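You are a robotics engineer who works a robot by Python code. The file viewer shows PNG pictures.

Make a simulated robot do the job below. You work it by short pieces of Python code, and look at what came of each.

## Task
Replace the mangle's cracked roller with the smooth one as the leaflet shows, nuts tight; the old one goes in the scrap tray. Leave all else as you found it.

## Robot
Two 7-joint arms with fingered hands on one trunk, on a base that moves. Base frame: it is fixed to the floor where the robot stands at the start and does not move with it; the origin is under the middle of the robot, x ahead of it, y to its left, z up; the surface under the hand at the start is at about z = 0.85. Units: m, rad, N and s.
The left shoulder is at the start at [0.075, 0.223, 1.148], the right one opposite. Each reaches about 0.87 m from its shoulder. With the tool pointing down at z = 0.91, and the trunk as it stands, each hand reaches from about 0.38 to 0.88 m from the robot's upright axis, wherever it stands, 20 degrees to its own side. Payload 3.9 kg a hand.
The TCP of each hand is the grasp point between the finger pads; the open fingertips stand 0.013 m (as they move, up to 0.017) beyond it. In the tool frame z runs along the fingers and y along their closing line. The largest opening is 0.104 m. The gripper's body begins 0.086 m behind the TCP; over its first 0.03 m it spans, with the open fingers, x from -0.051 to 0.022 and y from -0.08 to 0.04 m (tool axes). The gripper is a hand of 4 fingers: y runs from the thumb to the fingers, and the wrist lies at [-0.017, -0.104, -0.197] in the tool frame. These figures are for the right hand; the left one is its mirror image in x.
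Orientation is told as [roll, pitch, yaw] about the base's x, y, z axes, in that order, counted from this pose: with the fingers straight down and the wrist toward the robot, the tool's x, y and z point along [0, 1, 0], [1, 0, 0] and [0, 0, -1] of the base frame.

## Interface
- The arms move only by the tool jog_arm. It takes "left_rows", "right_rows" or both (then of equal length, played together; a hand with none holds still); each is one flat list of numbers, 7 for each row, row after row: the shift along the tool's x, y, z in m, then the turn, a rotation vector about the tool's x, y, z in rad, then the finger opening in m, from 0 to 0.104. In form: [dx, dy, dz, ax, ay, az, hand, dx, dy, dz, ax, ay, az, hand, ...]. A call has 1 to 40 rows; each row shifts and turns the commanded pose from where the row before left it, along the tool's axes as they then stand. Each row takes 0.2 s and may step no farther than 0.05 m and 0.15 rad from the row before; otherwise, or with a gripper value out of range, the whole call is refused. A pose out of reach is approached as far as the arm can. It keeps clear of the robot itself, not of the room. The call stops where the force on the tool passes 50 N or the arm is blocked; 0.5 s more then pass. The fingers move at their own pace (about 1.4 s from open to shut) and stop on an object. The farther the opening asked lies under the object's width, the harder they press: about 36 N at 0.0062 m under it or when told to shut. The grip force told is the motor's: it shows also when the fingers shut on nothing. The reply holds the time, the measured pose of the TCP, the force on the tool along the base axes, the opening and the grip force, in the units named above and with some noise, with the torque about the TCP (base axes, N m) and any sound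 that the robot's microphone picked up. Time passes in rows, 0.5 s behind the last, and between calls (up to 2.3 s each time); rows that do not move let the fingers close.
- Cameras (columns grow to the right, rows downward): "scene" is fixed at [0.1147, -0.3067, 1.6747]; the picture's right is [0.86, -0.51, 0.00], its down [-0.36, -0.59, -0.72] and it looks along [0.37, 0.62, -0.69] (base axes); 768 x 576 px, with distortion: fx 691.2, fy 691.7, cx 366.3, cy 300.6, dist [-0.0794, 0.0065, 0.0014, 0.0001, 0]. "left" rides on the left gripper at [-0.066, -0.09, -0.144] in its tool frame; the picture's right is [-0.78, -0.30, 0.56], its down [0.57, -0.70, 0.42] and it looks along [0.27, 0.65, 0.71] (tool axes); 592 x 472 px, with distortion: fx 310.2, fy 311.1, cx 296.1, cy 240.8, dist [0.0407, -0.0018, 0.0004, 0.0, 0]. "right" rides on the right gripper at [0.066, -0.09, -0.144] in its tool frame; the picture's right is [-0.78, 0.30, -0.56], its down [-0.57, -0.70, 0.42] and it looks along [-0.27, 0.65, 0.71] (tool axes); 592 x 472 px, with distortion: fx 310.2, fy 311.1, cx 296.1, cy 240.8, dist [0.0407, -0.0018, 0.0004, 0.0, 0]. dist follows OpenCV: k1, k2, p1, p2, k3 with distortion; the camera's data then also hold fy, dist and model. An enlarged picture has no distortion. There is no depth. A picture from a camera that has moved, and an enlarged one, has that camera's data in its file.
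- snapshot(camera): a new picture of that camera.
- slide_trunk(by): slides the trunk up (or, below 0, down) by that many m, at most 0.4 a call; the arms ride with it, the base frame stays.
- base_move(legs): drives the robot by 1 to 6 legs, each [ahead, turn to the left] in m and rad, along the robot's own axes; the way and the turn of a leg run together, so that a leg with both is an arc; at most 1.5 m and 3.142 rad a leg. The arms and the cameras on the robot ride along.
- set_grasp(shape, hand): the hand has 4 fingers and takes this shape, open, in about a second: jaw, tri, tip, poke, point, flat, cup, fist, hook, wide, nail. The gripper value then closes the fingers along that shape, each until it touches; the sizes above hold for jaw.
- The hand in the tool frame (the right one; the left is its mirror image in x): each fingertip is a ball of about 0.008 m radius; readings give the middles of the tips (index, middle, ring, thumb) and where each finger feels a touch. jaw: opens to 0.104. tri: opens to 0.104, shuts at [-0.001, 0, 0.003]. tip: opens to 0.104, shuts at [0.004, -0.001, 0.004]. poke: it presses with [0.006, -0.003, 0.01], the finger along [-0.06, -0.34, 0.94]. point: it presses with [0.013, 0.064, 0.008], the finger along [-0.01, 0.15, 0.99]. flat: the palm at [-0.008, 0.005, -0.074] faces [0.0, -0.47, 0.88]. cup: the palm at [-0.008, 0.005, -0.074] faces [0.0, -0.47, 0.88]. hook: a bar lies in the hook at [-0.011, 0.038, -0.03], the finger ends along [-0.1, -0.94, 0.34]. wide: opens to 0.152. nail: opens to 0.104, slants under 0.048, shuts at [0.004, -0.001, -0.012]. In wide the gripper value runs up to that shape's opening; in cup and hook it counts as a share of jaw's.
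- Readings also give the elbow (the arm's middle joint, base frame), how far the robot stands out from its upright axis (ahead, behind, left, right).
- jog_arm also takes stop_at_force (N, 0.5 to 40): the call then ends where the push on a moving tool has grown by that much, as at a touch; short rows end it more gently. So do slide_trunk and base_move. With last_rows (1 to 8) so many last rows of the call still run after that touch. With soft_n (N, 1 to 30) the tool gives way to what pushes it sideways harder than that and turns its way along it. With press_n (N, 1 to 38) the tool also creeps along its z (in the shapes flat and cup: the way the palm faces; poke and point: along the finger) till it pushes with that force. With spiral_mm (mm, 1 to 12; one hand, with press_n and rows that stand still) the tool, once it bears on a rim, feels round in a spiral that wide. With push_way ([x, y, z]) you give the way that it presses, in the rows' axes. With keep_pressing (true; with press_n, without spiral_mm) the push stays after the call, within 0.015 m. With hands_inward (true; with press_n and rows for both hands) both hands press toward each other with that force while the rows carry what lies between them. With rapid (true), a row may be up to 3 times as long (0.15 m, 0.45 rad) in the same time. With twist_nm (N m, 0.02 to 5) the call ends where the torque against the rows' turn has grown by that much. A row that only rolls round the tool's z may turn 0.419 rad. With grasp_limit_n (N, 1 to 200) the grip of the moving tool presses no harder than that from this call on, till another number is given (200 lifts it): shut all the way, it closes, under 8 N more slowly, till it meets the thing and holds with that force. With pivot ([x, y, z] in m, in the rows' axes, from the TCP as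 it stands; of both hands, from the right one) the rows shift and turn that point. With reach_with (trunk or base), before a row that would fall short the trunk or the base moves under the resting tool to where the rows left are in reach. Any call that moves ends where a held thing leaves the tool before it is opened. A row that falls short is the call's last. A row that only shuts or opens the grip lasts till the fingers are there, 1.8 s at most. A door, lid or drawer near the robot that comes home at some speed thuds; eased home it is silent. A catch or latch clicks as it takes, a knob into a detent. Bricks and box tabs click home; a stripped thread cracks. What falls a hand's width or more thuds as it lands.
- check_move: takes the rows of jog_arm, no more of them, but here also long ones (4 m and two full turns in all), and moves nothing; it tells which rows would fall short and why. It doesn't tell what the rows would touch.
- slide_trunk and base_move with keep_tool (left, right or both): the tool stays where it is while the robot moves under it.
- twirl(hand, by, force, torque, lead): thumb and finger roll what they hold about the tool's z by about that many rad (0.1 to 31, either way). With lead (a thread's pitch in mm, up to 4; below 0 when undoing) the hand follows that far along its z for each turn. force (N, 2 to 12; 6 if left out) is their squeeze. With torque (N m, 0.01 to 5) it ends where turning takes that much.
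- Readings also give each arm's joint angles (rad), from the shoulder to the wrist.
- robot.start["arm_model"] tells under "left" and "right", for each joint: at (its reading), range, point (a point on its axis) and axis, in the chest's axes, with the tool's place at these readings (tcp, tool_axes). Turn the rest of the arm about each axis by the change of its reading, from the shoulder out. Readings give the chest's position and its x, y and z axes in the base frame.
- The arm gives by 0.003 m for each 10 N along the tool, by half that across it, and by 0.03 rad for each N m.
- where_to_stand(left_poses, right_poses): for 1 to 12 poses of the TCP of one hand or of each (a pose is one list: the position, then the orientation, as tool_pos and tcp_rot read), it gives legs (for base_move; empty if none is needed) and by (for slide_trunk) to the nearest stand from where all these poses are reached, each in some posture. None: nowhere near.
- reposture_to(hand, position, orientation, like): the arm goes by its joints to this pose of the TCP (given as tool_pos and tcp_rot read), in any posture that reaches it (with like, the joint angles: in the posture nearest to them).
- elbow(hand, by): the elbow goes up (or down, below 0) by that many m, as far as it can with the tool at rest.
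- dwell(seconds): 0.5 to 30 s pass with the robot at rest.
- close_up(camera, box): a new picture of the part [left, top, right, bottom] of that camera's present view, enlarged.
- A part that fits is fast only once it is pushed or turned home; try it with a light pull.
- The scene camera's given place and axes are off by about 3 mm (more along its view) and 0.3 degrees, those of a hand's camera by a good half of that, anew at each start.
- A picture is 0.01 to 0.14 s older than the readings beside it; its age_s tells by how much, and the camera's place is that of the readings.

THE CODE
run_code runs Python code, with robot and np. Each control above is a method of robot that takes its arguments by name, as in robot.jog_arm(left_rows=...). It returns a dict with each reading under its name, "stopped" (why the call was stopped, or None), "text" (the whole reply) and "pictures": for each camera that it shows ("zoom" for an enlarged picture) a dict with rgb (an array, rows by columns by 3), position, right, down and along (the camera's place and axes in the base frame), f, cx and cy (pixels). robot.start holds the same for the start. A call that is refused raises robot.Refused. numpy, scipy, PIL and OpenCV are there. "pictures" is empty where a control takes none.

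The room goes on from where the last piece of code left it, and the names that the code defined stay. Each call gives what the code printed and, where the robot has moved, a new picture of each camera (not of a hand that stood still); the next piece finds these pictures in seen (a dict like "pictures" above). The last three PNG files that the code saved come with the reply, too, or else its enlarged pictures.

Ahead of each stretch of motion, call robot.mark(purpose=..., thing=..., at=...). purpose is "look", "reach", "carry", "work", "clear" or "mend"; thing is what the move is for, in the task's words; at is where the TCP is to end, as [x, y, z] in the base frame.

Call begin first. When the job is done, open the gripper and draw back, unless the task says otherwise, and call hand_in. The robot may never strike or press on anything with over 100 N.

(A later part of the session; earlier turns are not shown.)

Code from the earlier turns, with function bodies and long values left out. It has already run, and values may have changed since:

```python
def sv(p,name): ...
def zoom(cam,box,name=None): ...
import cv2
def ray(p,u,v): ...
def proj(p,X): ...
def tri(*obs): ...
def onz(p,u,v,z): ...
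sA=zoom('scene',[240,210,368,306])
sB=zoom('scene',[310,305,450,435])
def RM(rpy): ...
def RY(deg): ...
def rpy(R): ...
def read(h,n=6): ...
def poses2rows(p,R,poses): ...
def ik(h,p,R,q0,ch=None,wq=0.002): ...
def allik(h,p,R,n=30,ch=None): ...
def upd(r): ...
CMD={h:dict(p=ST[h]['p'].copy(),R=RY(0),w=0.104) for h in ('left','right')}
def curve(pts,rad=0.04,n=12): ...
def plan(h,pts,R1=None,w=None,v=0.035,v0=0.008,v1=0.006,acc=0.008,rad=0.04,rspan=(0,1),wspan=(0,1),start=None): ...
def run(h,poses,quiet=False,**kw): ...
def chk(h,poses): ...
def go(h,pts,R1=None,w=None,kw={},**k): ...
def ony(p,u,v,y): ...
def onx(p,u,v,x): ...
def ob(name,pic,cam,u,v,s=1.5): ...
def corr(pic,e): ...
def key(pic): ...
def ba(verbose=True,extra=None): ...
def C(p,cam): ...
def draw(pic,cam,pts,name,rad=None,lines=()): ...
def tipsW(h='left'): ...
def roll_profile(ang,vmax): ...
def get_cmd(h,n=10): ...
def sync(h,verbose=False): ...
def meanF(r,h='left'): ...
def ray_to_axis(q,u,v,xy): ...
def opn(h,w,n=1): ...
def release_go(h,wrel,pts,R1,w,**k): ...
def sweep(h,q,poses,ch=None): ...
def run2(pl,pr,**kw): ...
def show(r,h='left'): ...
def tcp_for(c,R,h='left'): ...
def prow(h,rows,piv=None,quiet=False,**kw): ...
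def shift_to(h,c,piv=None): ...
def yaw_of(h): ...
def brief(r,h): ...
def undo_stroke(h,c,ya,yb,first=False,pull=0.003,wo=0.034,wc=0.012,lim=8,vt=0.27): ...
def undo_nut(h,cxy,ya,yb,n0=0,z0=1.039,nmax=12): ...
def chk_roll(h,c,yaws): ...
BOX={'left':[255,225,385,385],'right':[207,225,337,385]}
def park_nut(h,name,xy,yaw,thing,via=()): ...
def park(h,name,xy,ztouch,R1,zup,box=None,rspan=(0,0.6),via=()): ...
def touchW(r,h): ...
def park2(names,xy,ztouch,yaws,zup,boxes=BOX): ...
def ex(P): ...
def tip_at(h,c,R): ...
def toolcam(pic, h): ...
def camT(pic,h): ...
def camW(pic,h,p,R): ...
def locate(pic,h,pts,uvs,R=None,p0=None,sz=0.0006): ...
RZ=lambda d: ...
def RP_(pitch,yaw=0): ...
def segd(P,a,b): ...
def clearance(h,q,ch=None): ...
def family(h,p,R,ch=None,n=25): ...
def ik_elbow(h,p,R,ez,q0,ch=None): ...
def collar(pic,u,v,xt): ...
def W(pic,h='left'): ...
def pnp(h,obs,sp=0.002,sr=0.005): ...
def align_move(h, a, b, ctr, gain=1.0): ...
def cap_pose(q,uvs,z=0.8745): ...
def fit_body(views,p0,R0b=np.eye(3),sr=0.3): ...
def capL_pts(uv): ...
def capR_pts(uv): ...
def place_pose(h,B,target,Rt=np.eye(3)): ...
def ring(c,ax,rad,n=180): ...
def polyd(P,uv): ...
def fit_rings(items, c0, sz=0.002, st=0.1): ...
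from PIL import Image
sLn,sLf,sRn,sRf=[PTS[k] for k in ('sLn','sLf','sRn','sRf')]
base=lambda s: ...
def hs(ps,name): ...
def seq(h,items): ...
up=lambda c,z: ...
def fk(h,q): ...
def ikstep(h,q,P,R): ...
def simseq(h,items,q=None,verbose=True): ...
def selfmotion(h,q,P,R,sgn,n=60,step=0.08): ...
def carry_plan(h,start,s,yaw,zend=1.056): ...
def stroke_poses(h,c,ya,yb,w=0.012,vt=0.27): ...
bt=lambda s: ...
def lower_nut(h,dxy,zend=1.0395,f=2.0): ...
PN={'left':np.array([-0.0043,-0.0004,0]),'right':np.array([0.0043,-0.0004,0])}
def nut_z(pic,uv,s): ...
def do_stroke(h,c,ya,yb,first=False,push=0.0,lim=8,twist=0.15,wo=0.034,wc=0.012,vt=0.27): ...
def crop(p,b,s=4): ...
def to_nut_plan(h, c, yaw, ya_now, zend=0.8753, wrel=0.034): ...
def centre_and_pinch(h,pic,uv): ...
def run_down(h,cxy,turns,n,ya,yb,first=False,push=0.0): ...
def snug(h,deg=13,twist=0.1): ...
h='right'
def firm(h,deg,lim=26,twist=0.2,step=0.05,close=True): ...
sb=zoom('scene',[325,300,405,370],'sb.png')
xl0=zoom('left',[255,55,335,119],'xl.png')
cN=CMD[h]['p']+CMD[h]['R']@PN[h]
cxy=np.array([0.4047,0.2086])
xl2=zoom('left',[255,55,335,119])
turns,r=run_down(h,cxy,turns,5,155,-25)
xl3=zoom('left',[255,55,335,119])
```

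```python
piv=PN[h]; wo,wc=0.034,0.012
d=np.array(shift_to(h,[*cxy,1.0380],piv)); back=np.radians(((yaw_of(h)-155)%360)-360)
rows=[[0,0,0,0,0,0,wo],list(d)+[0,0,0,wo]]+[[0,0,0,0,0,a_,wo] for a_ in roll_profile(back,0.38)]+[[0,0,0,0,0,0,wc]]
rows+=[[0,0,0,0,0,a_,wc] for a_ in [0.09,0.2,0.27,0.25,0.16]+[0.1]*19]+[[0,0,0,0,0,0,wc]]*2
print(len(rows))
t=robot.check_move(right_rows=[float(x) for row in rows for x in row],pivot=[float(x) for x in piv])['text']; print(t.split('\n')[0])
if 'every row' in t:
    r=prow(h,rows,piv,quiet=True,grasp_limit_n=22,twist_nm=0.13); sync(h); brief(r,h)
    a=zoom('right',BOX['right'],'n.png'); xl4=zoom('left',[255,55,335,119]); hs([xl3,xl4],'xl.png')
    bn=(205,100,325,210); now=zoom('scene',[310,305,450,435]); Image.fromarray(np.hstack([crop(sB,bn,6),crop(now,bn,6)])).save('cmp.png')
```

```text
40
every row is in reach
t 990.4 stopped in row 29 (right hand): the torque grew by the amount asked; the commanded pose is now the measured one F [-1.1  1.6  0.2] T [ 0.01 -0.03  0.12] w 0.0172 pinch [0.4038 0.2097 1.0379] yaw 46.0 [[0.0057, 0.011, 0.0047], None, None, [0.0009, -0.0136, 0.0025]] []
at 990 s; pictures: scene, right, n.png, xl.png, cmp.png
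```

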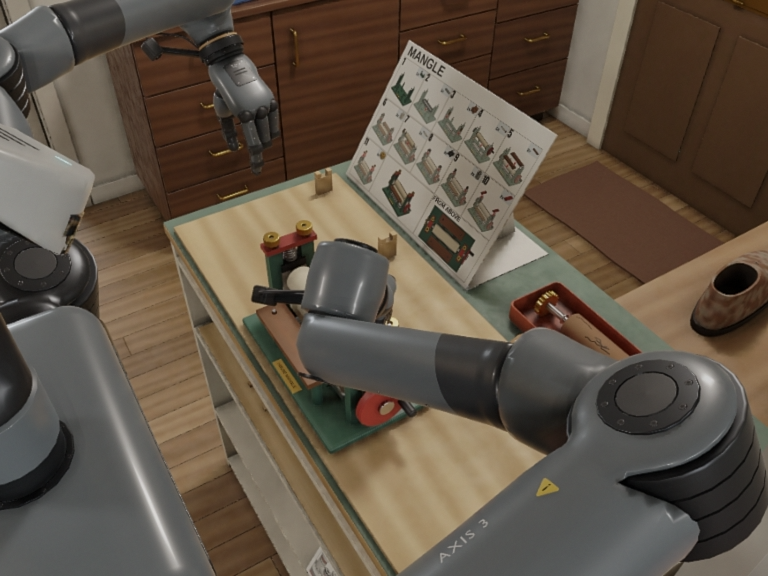

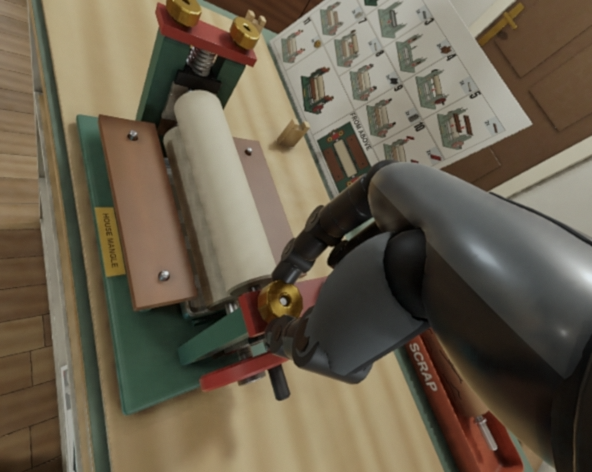

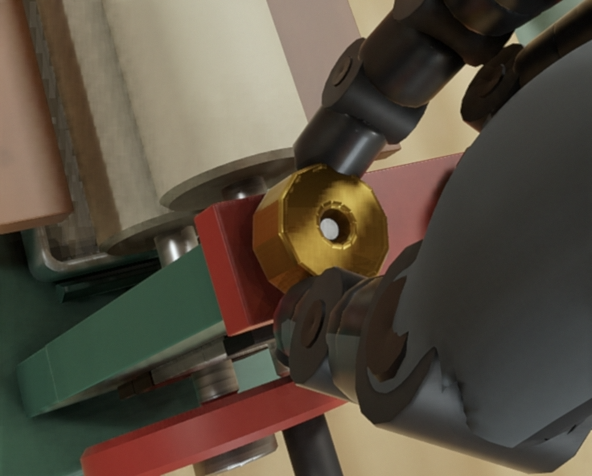

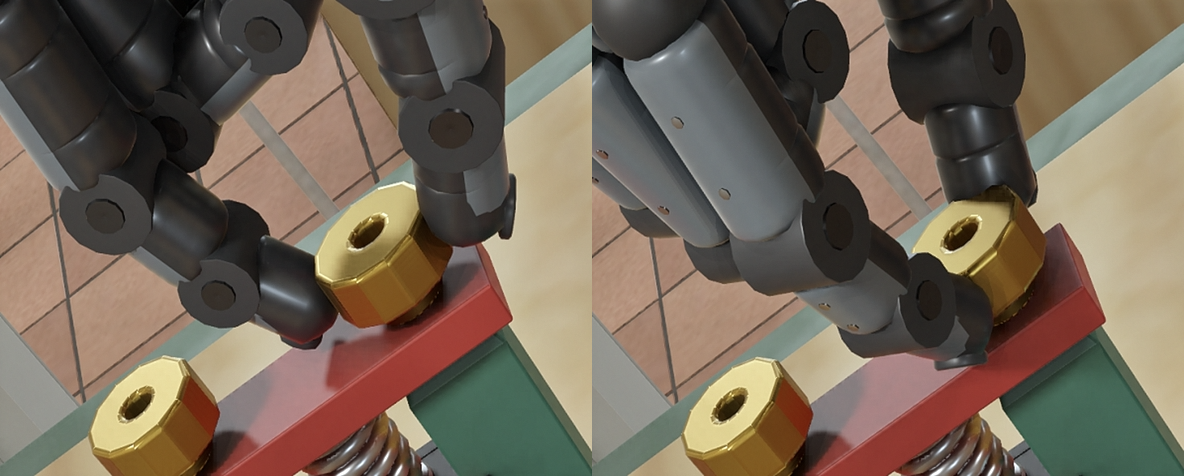

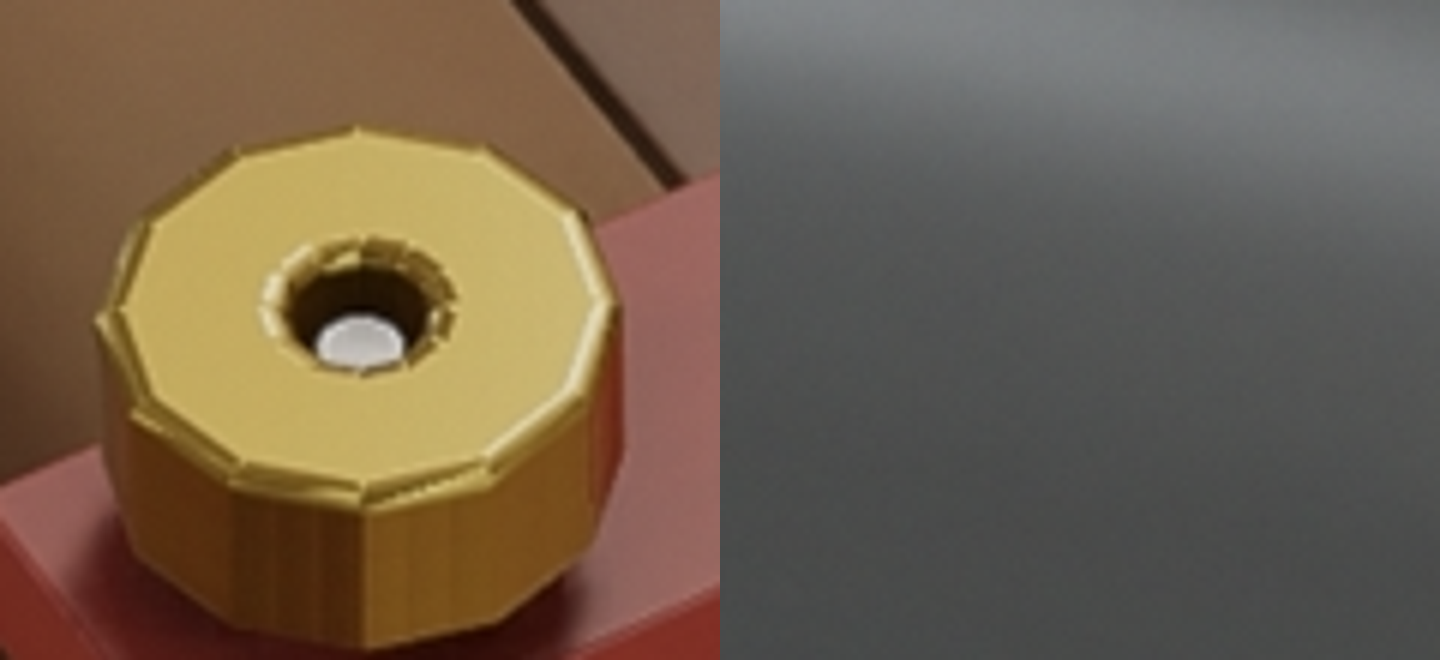

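```python
r=firm(h,17,lim=24,twist=0.1,step=0.04,close=False)
a0=a; a=zoom('right',BOX['right']); hs([a0,a],'n.png'); xl5=zoom('left',[255,55,335,119]); hs([xl4,xl5],'xl.png')
```

```text
t 991.5 stopped in row 4 (right hand): the torque grew by the amount asked; the commanded pose is now the measured one F [ 1.1  1.6 -0.9] T [0.03 0.   0.18] w 0.0167 pinch [0.4037 0.2095 1.0379] yaw 42.0 [[0.0068, 0.0116, 0.004], None, None, [-0.0005, -0.0128, 0.0027]] []
grip 24.1
at 992 s; pictures: scene, right, n.png, xl.png
```

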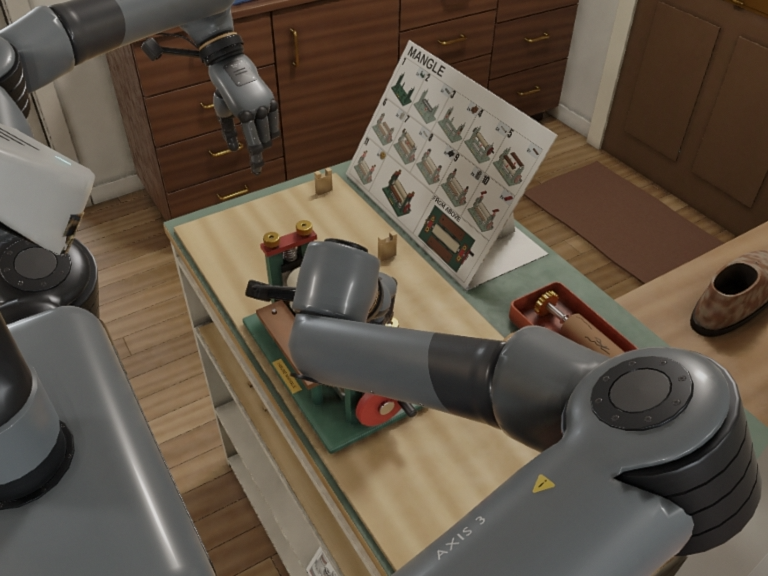

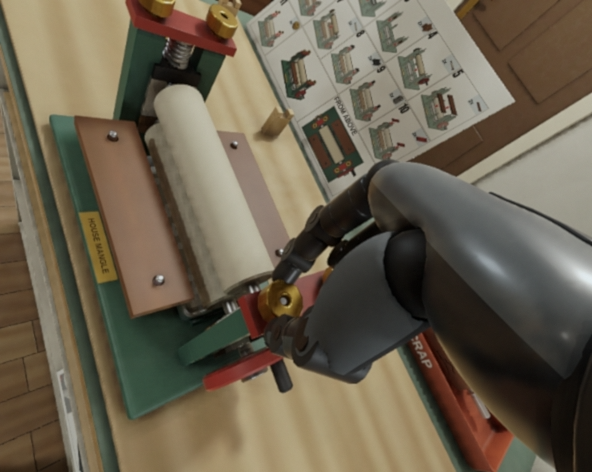

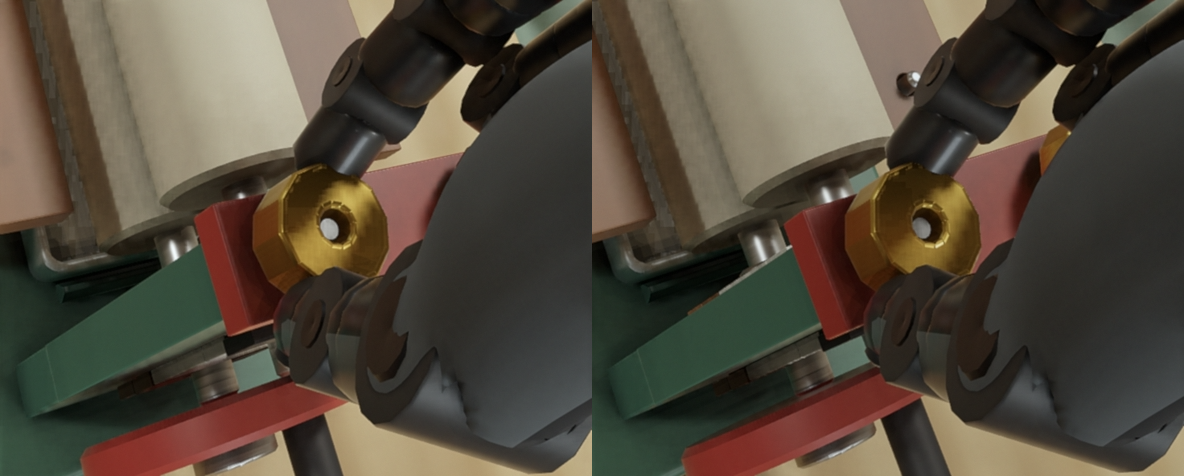

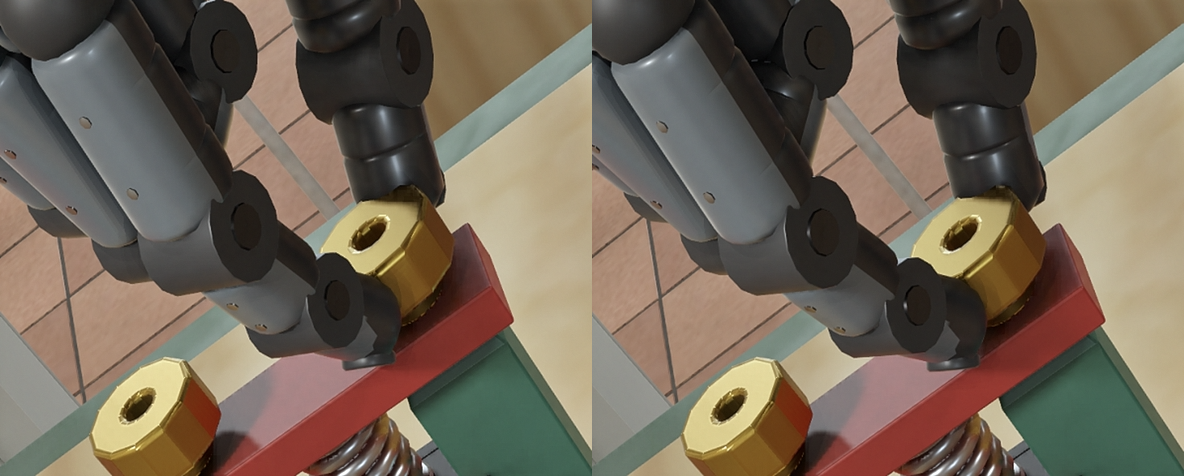

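```python
r=firm(h,8,lim=24,twist=0.09,step=0.03,close=False)
a0=a; a=zoom('right',BOX['right']); hs([a0,a],'n.png'); xl6=zoom('left',[255,55,335,119]); hs([xl5,xl6],'xl.png')
print([l for l in r['text'].split('\n') if 'torque' in l or 'sound' in l or 'hear' in l or 'crack' in l])
```

```text
t 993.8 None F [ 3.52 -2.92 -0.06] T [ 0.   -0.02  0.14] w 0.0166 pinch [0.4061 0.2073 1.0377] yaw 34.0 [[0.0081, 0.0104, 0.0039], None, None, [0.0024, -0.0126, 0.0026]] []
grip 24.2
['left_wrist_torque: [0.0, 0.0, 0.01]', 'right_wrist_torque: [0.0, -0.02, 0.14]']
at 994 s; pictures: scene, right, n.png, xl.png
```

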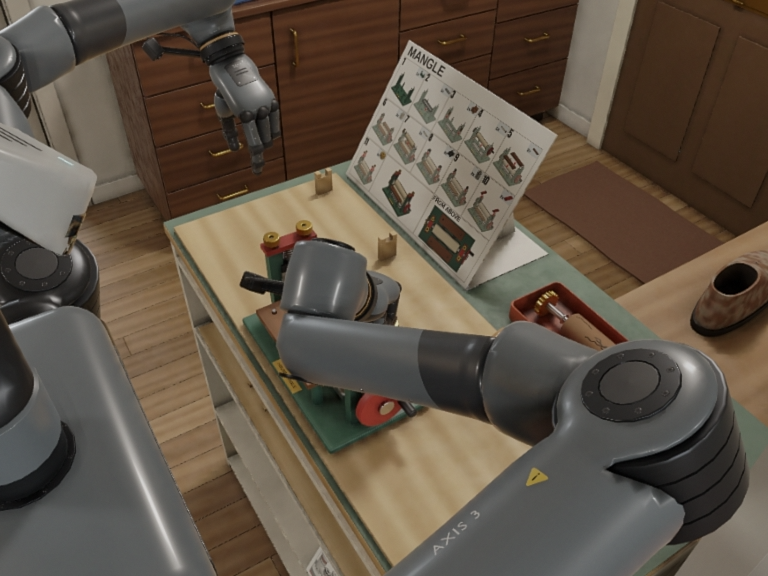

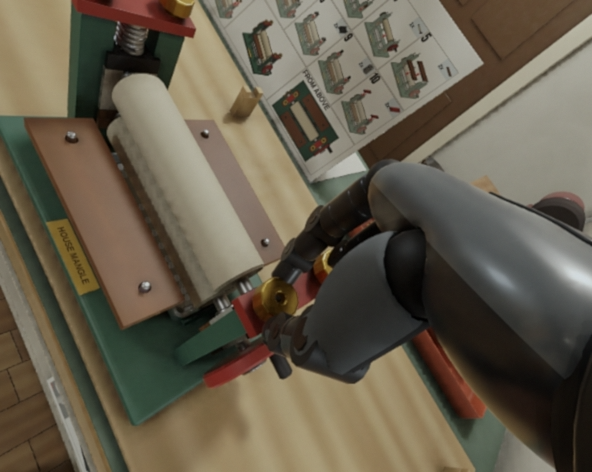

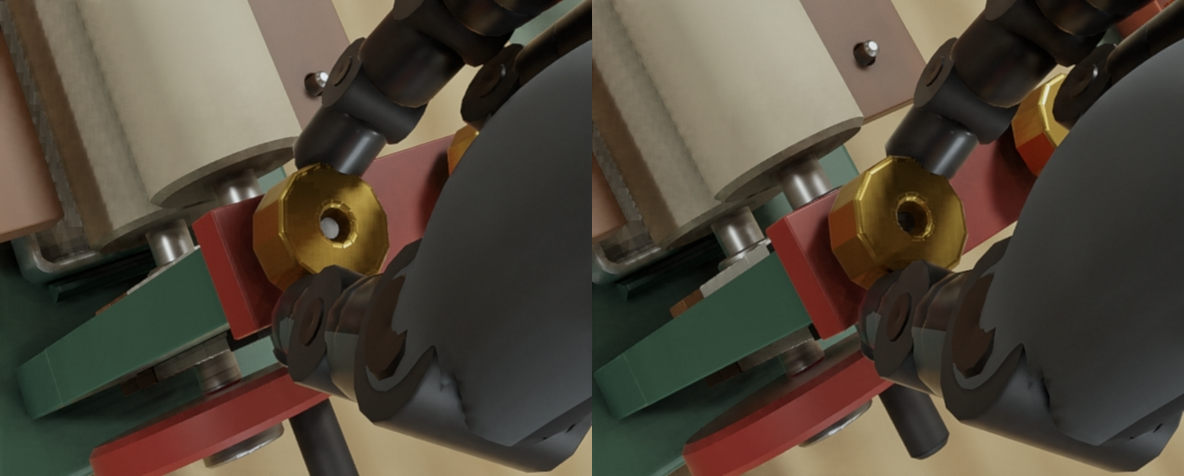

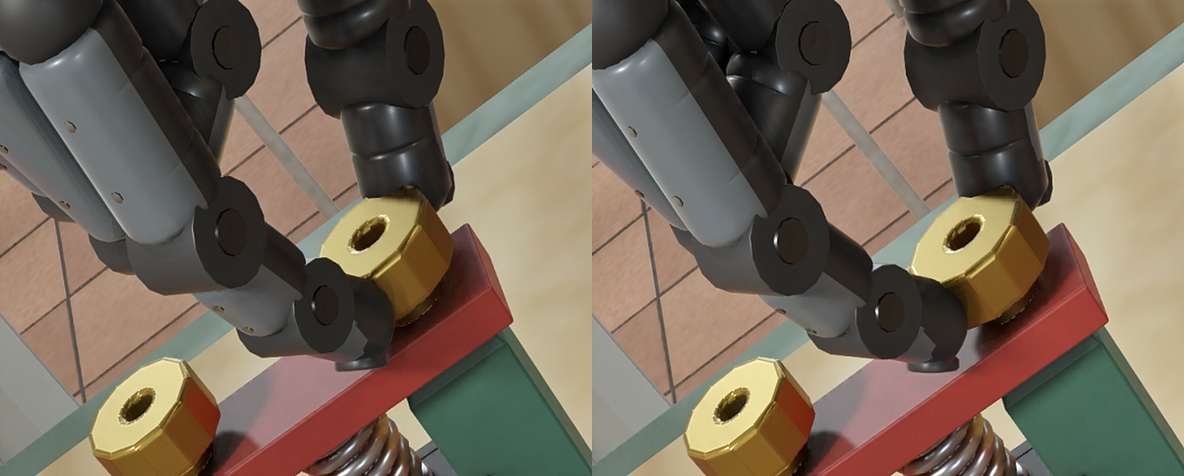

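```python
tgt=np.array([0.43,-0.02,1.11]); p=CMD[h]['p']
robot.mark(purpose='clear',thing='nut',at=[float(x) for x in tgt])
r=release_go(h,0.034,[[p[0],p[1],1.10],tgt],RY(70),0.07,v0=0.006,acc=0.006,rad=0.03,rspan=(0.2,1),wspan=(0.4,1)); sync(h,True)
nowB=zoom('scene',[310,305,450,435]); nowA=zoom('scene',[240,210,368,306])
hs([sB,nowB],'B.png'); hs([sA,nowA],'A.png')
Image.fromarray(np.hstack([crop(sB,bn,6),crop(nowB,bn,6)])).save('cmp.png')
```

```text
right t 998.6 stop None | p [ 0.4305 -0.0201  1.1116] rpy [ 0.1 -0.3 70.1] w 0.0732 g 0.0 F [ 0.1 -0.4  0.6] T [-0.04  0.03  0.04]
    right joints allow a turn about the tool's z of: [0.175, -3.316]
    meas-cmd mm [ 0.5 -0.1  1.6]
cmd [ 0.4302 -0.0199  1.11  ] [ 0.01 -0.02 70.02] rms 0.00025
at 999 s; pictures: scene, right, B.png, A.png, cmp.png
```

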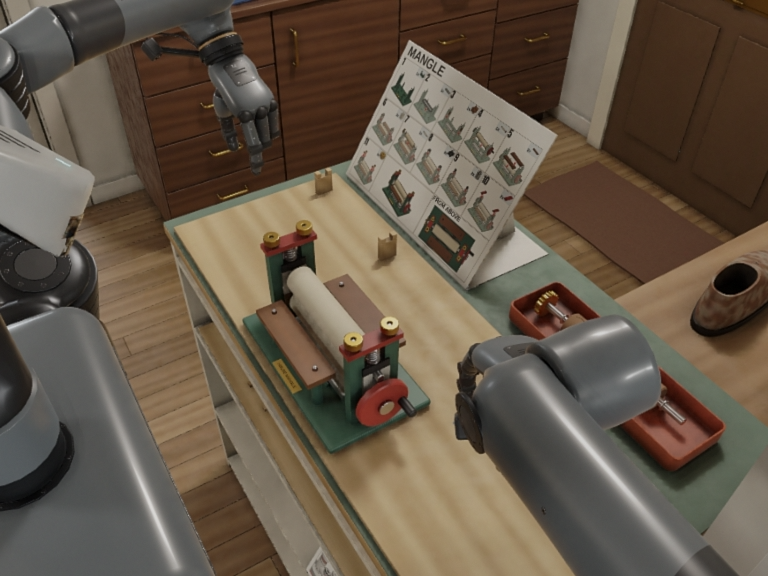

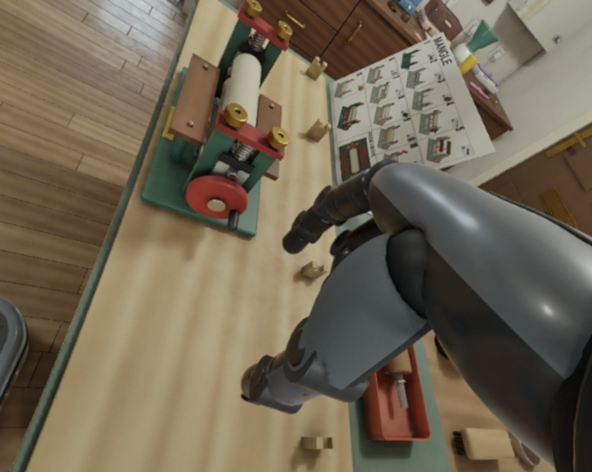

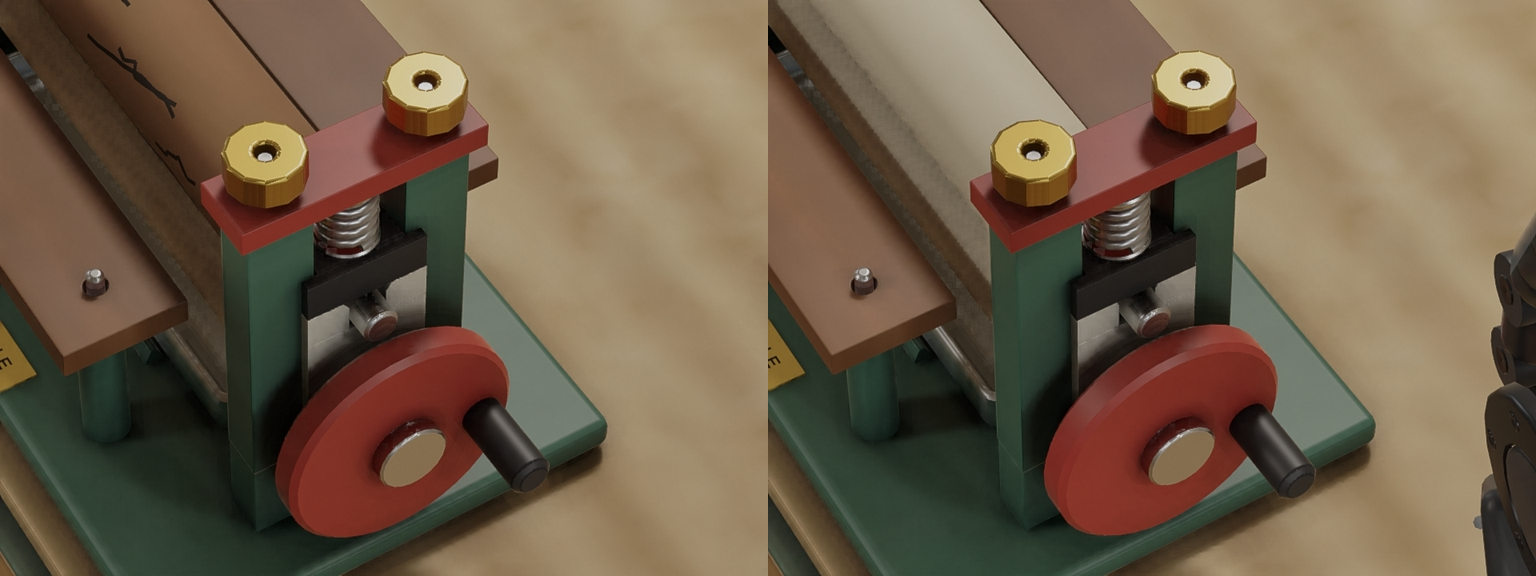

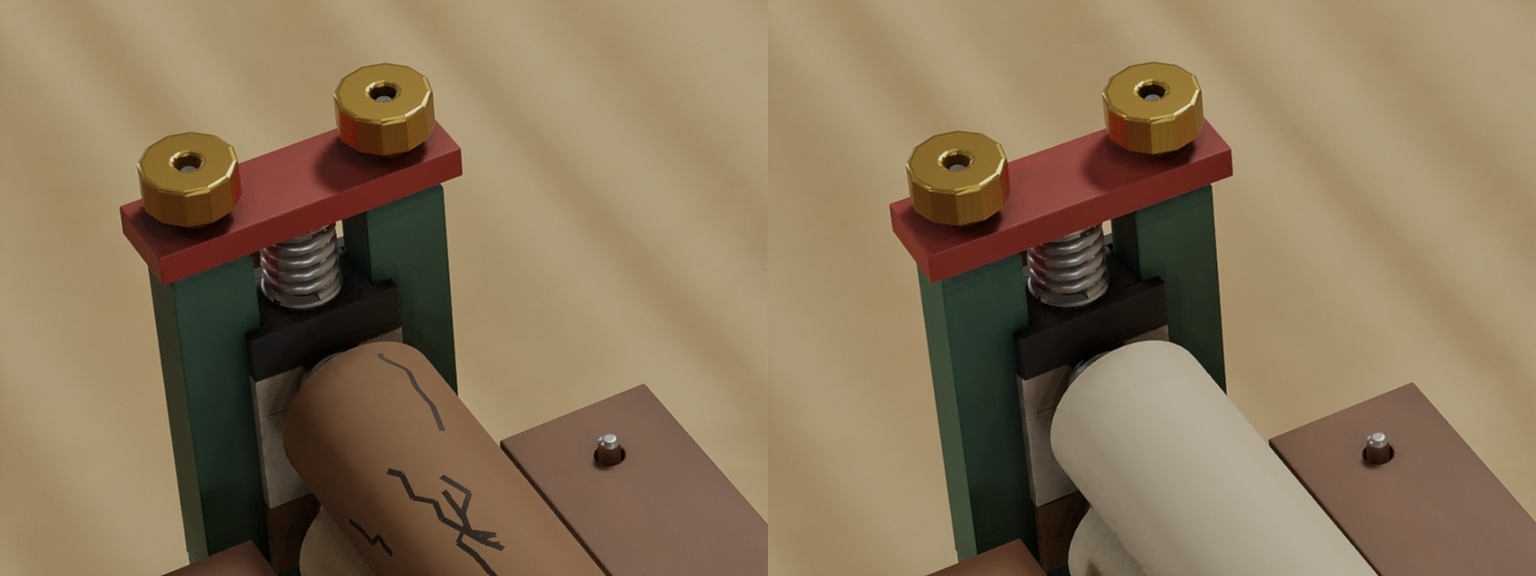

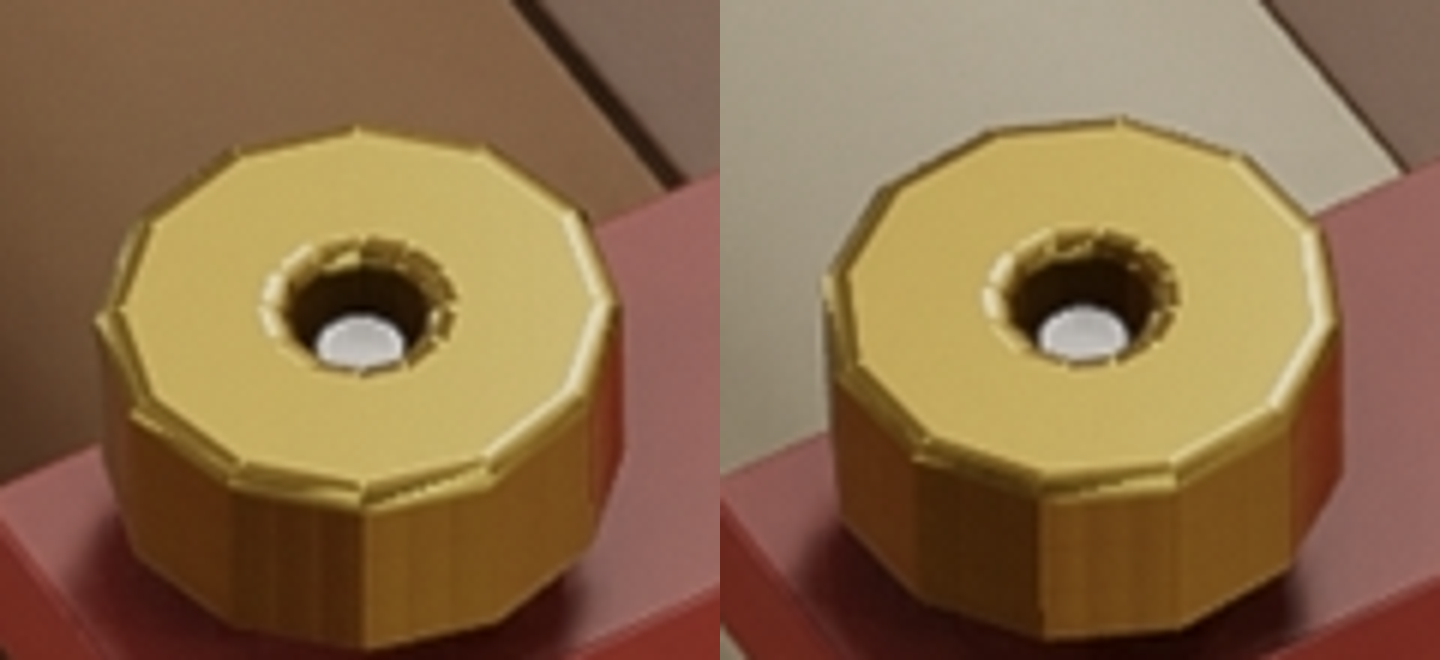

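```python
from scipy import ndimage as ndi
def gray(p): return np.asarray(p['rgb']).astype(float)
def face_centre(img,c,thr):
    x0,y0=int(c[0])-50,int(c[1])-42; sub=img[y0:y0+84,x0:x0+100]; g=cv2.resize(sub,None,fx=8,fy=8,interpolation=cv2.INTER_CUBIC)
    m=(g[...,1]>thr)&(g[...,0]-g[...,2]>45)&(g[...,1]>0.8*g[...,0]); m=ndi.binary_opening(m,iterations=6); lab,n=ndi.label(m); k=np.argmax(np.bincount(lab.ravel())[1:])+1
    m=ndi.binary_fill_holes(lab==k); cy,cx=ndi.center_of_mass(m); return np.array([x0+cx/8,y0+cy/8]),m.sum()/64
def stud_top(img,c):
    x0=int(round(c[0])); y0=int(round(c[1])); col=img[y0-5:y0+9,x0-3:x0+3,2].mean(1); lo=col[:4].min(); hi=col.max(); i=np.argmax((col>(lo+hi)/2)&(np.arange(14)>np.argmin(col[:6])))
    return y0-5+i-1+((lo+hi)/2-col[i-1])/(col[i]-col[i-1])
B0=gray(sB); B1=np.mean([gray(zoom('scene',[310,305,450,435])) for _ in range(3)],0)
for nm,c in (('Rn',(265,151)),('Rf',(426,80))):
    o=[]
    for img in (B0,B1):
        fc,ar=face_centre(img,c,150); st_=stud_top(img,fc); o.append(st_-fc[1]); print(nm,fc.round(2),round(ar),round(st_,2))
    print('  nut higher than at start by mm',round((o[1]-o[0])/2.45,3))
s0=robot.start['pictures']['scene']; s1=robot.snapshot(camera='scene')['pictures']['scene']
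hs([s0,s1],'all.png')
t1=zoom('right',[345,330,455,460]); t2=zoom('left',[285,205,425,330]); hs([t1,t2],'t.png')
```

```text
Rn [266.26 151.32] 3556 152.4
Rn [266.72 149.99] 3532 150.99
  nut higher than at start by mm -0.03
Rf [426.58  80.74] 3339 81.98
Rf [426.16  79.36] 3256 80.38
  nut higher than at start by mm -0.088
at 999 s; pictures: all.png, t.png
```

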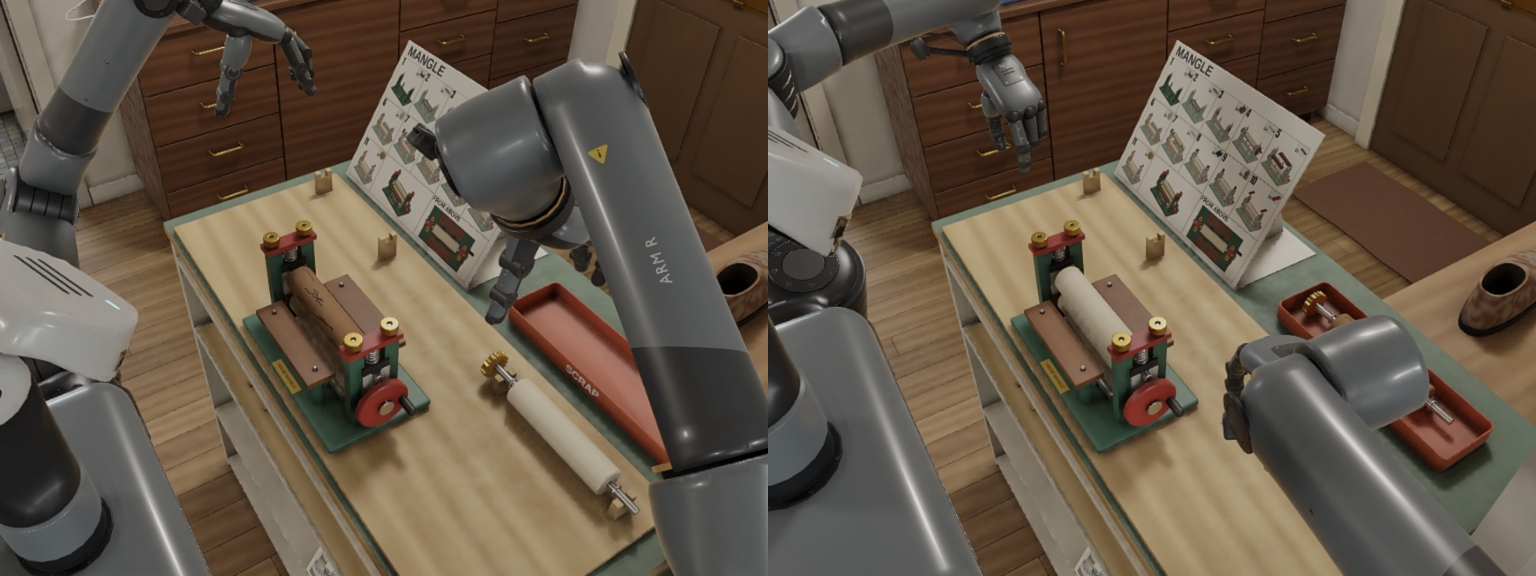

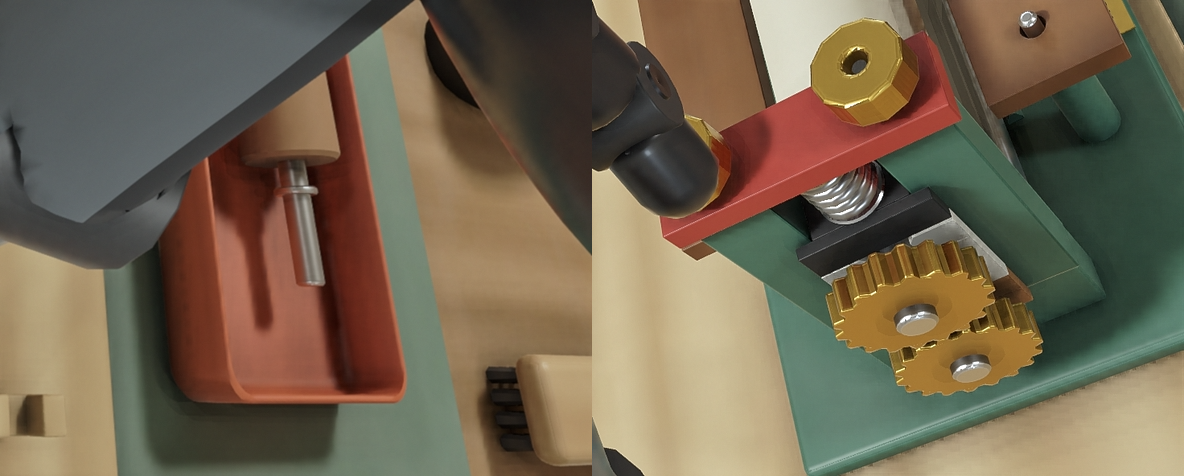

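Request:
hand_in()

```text
Handed in.
```

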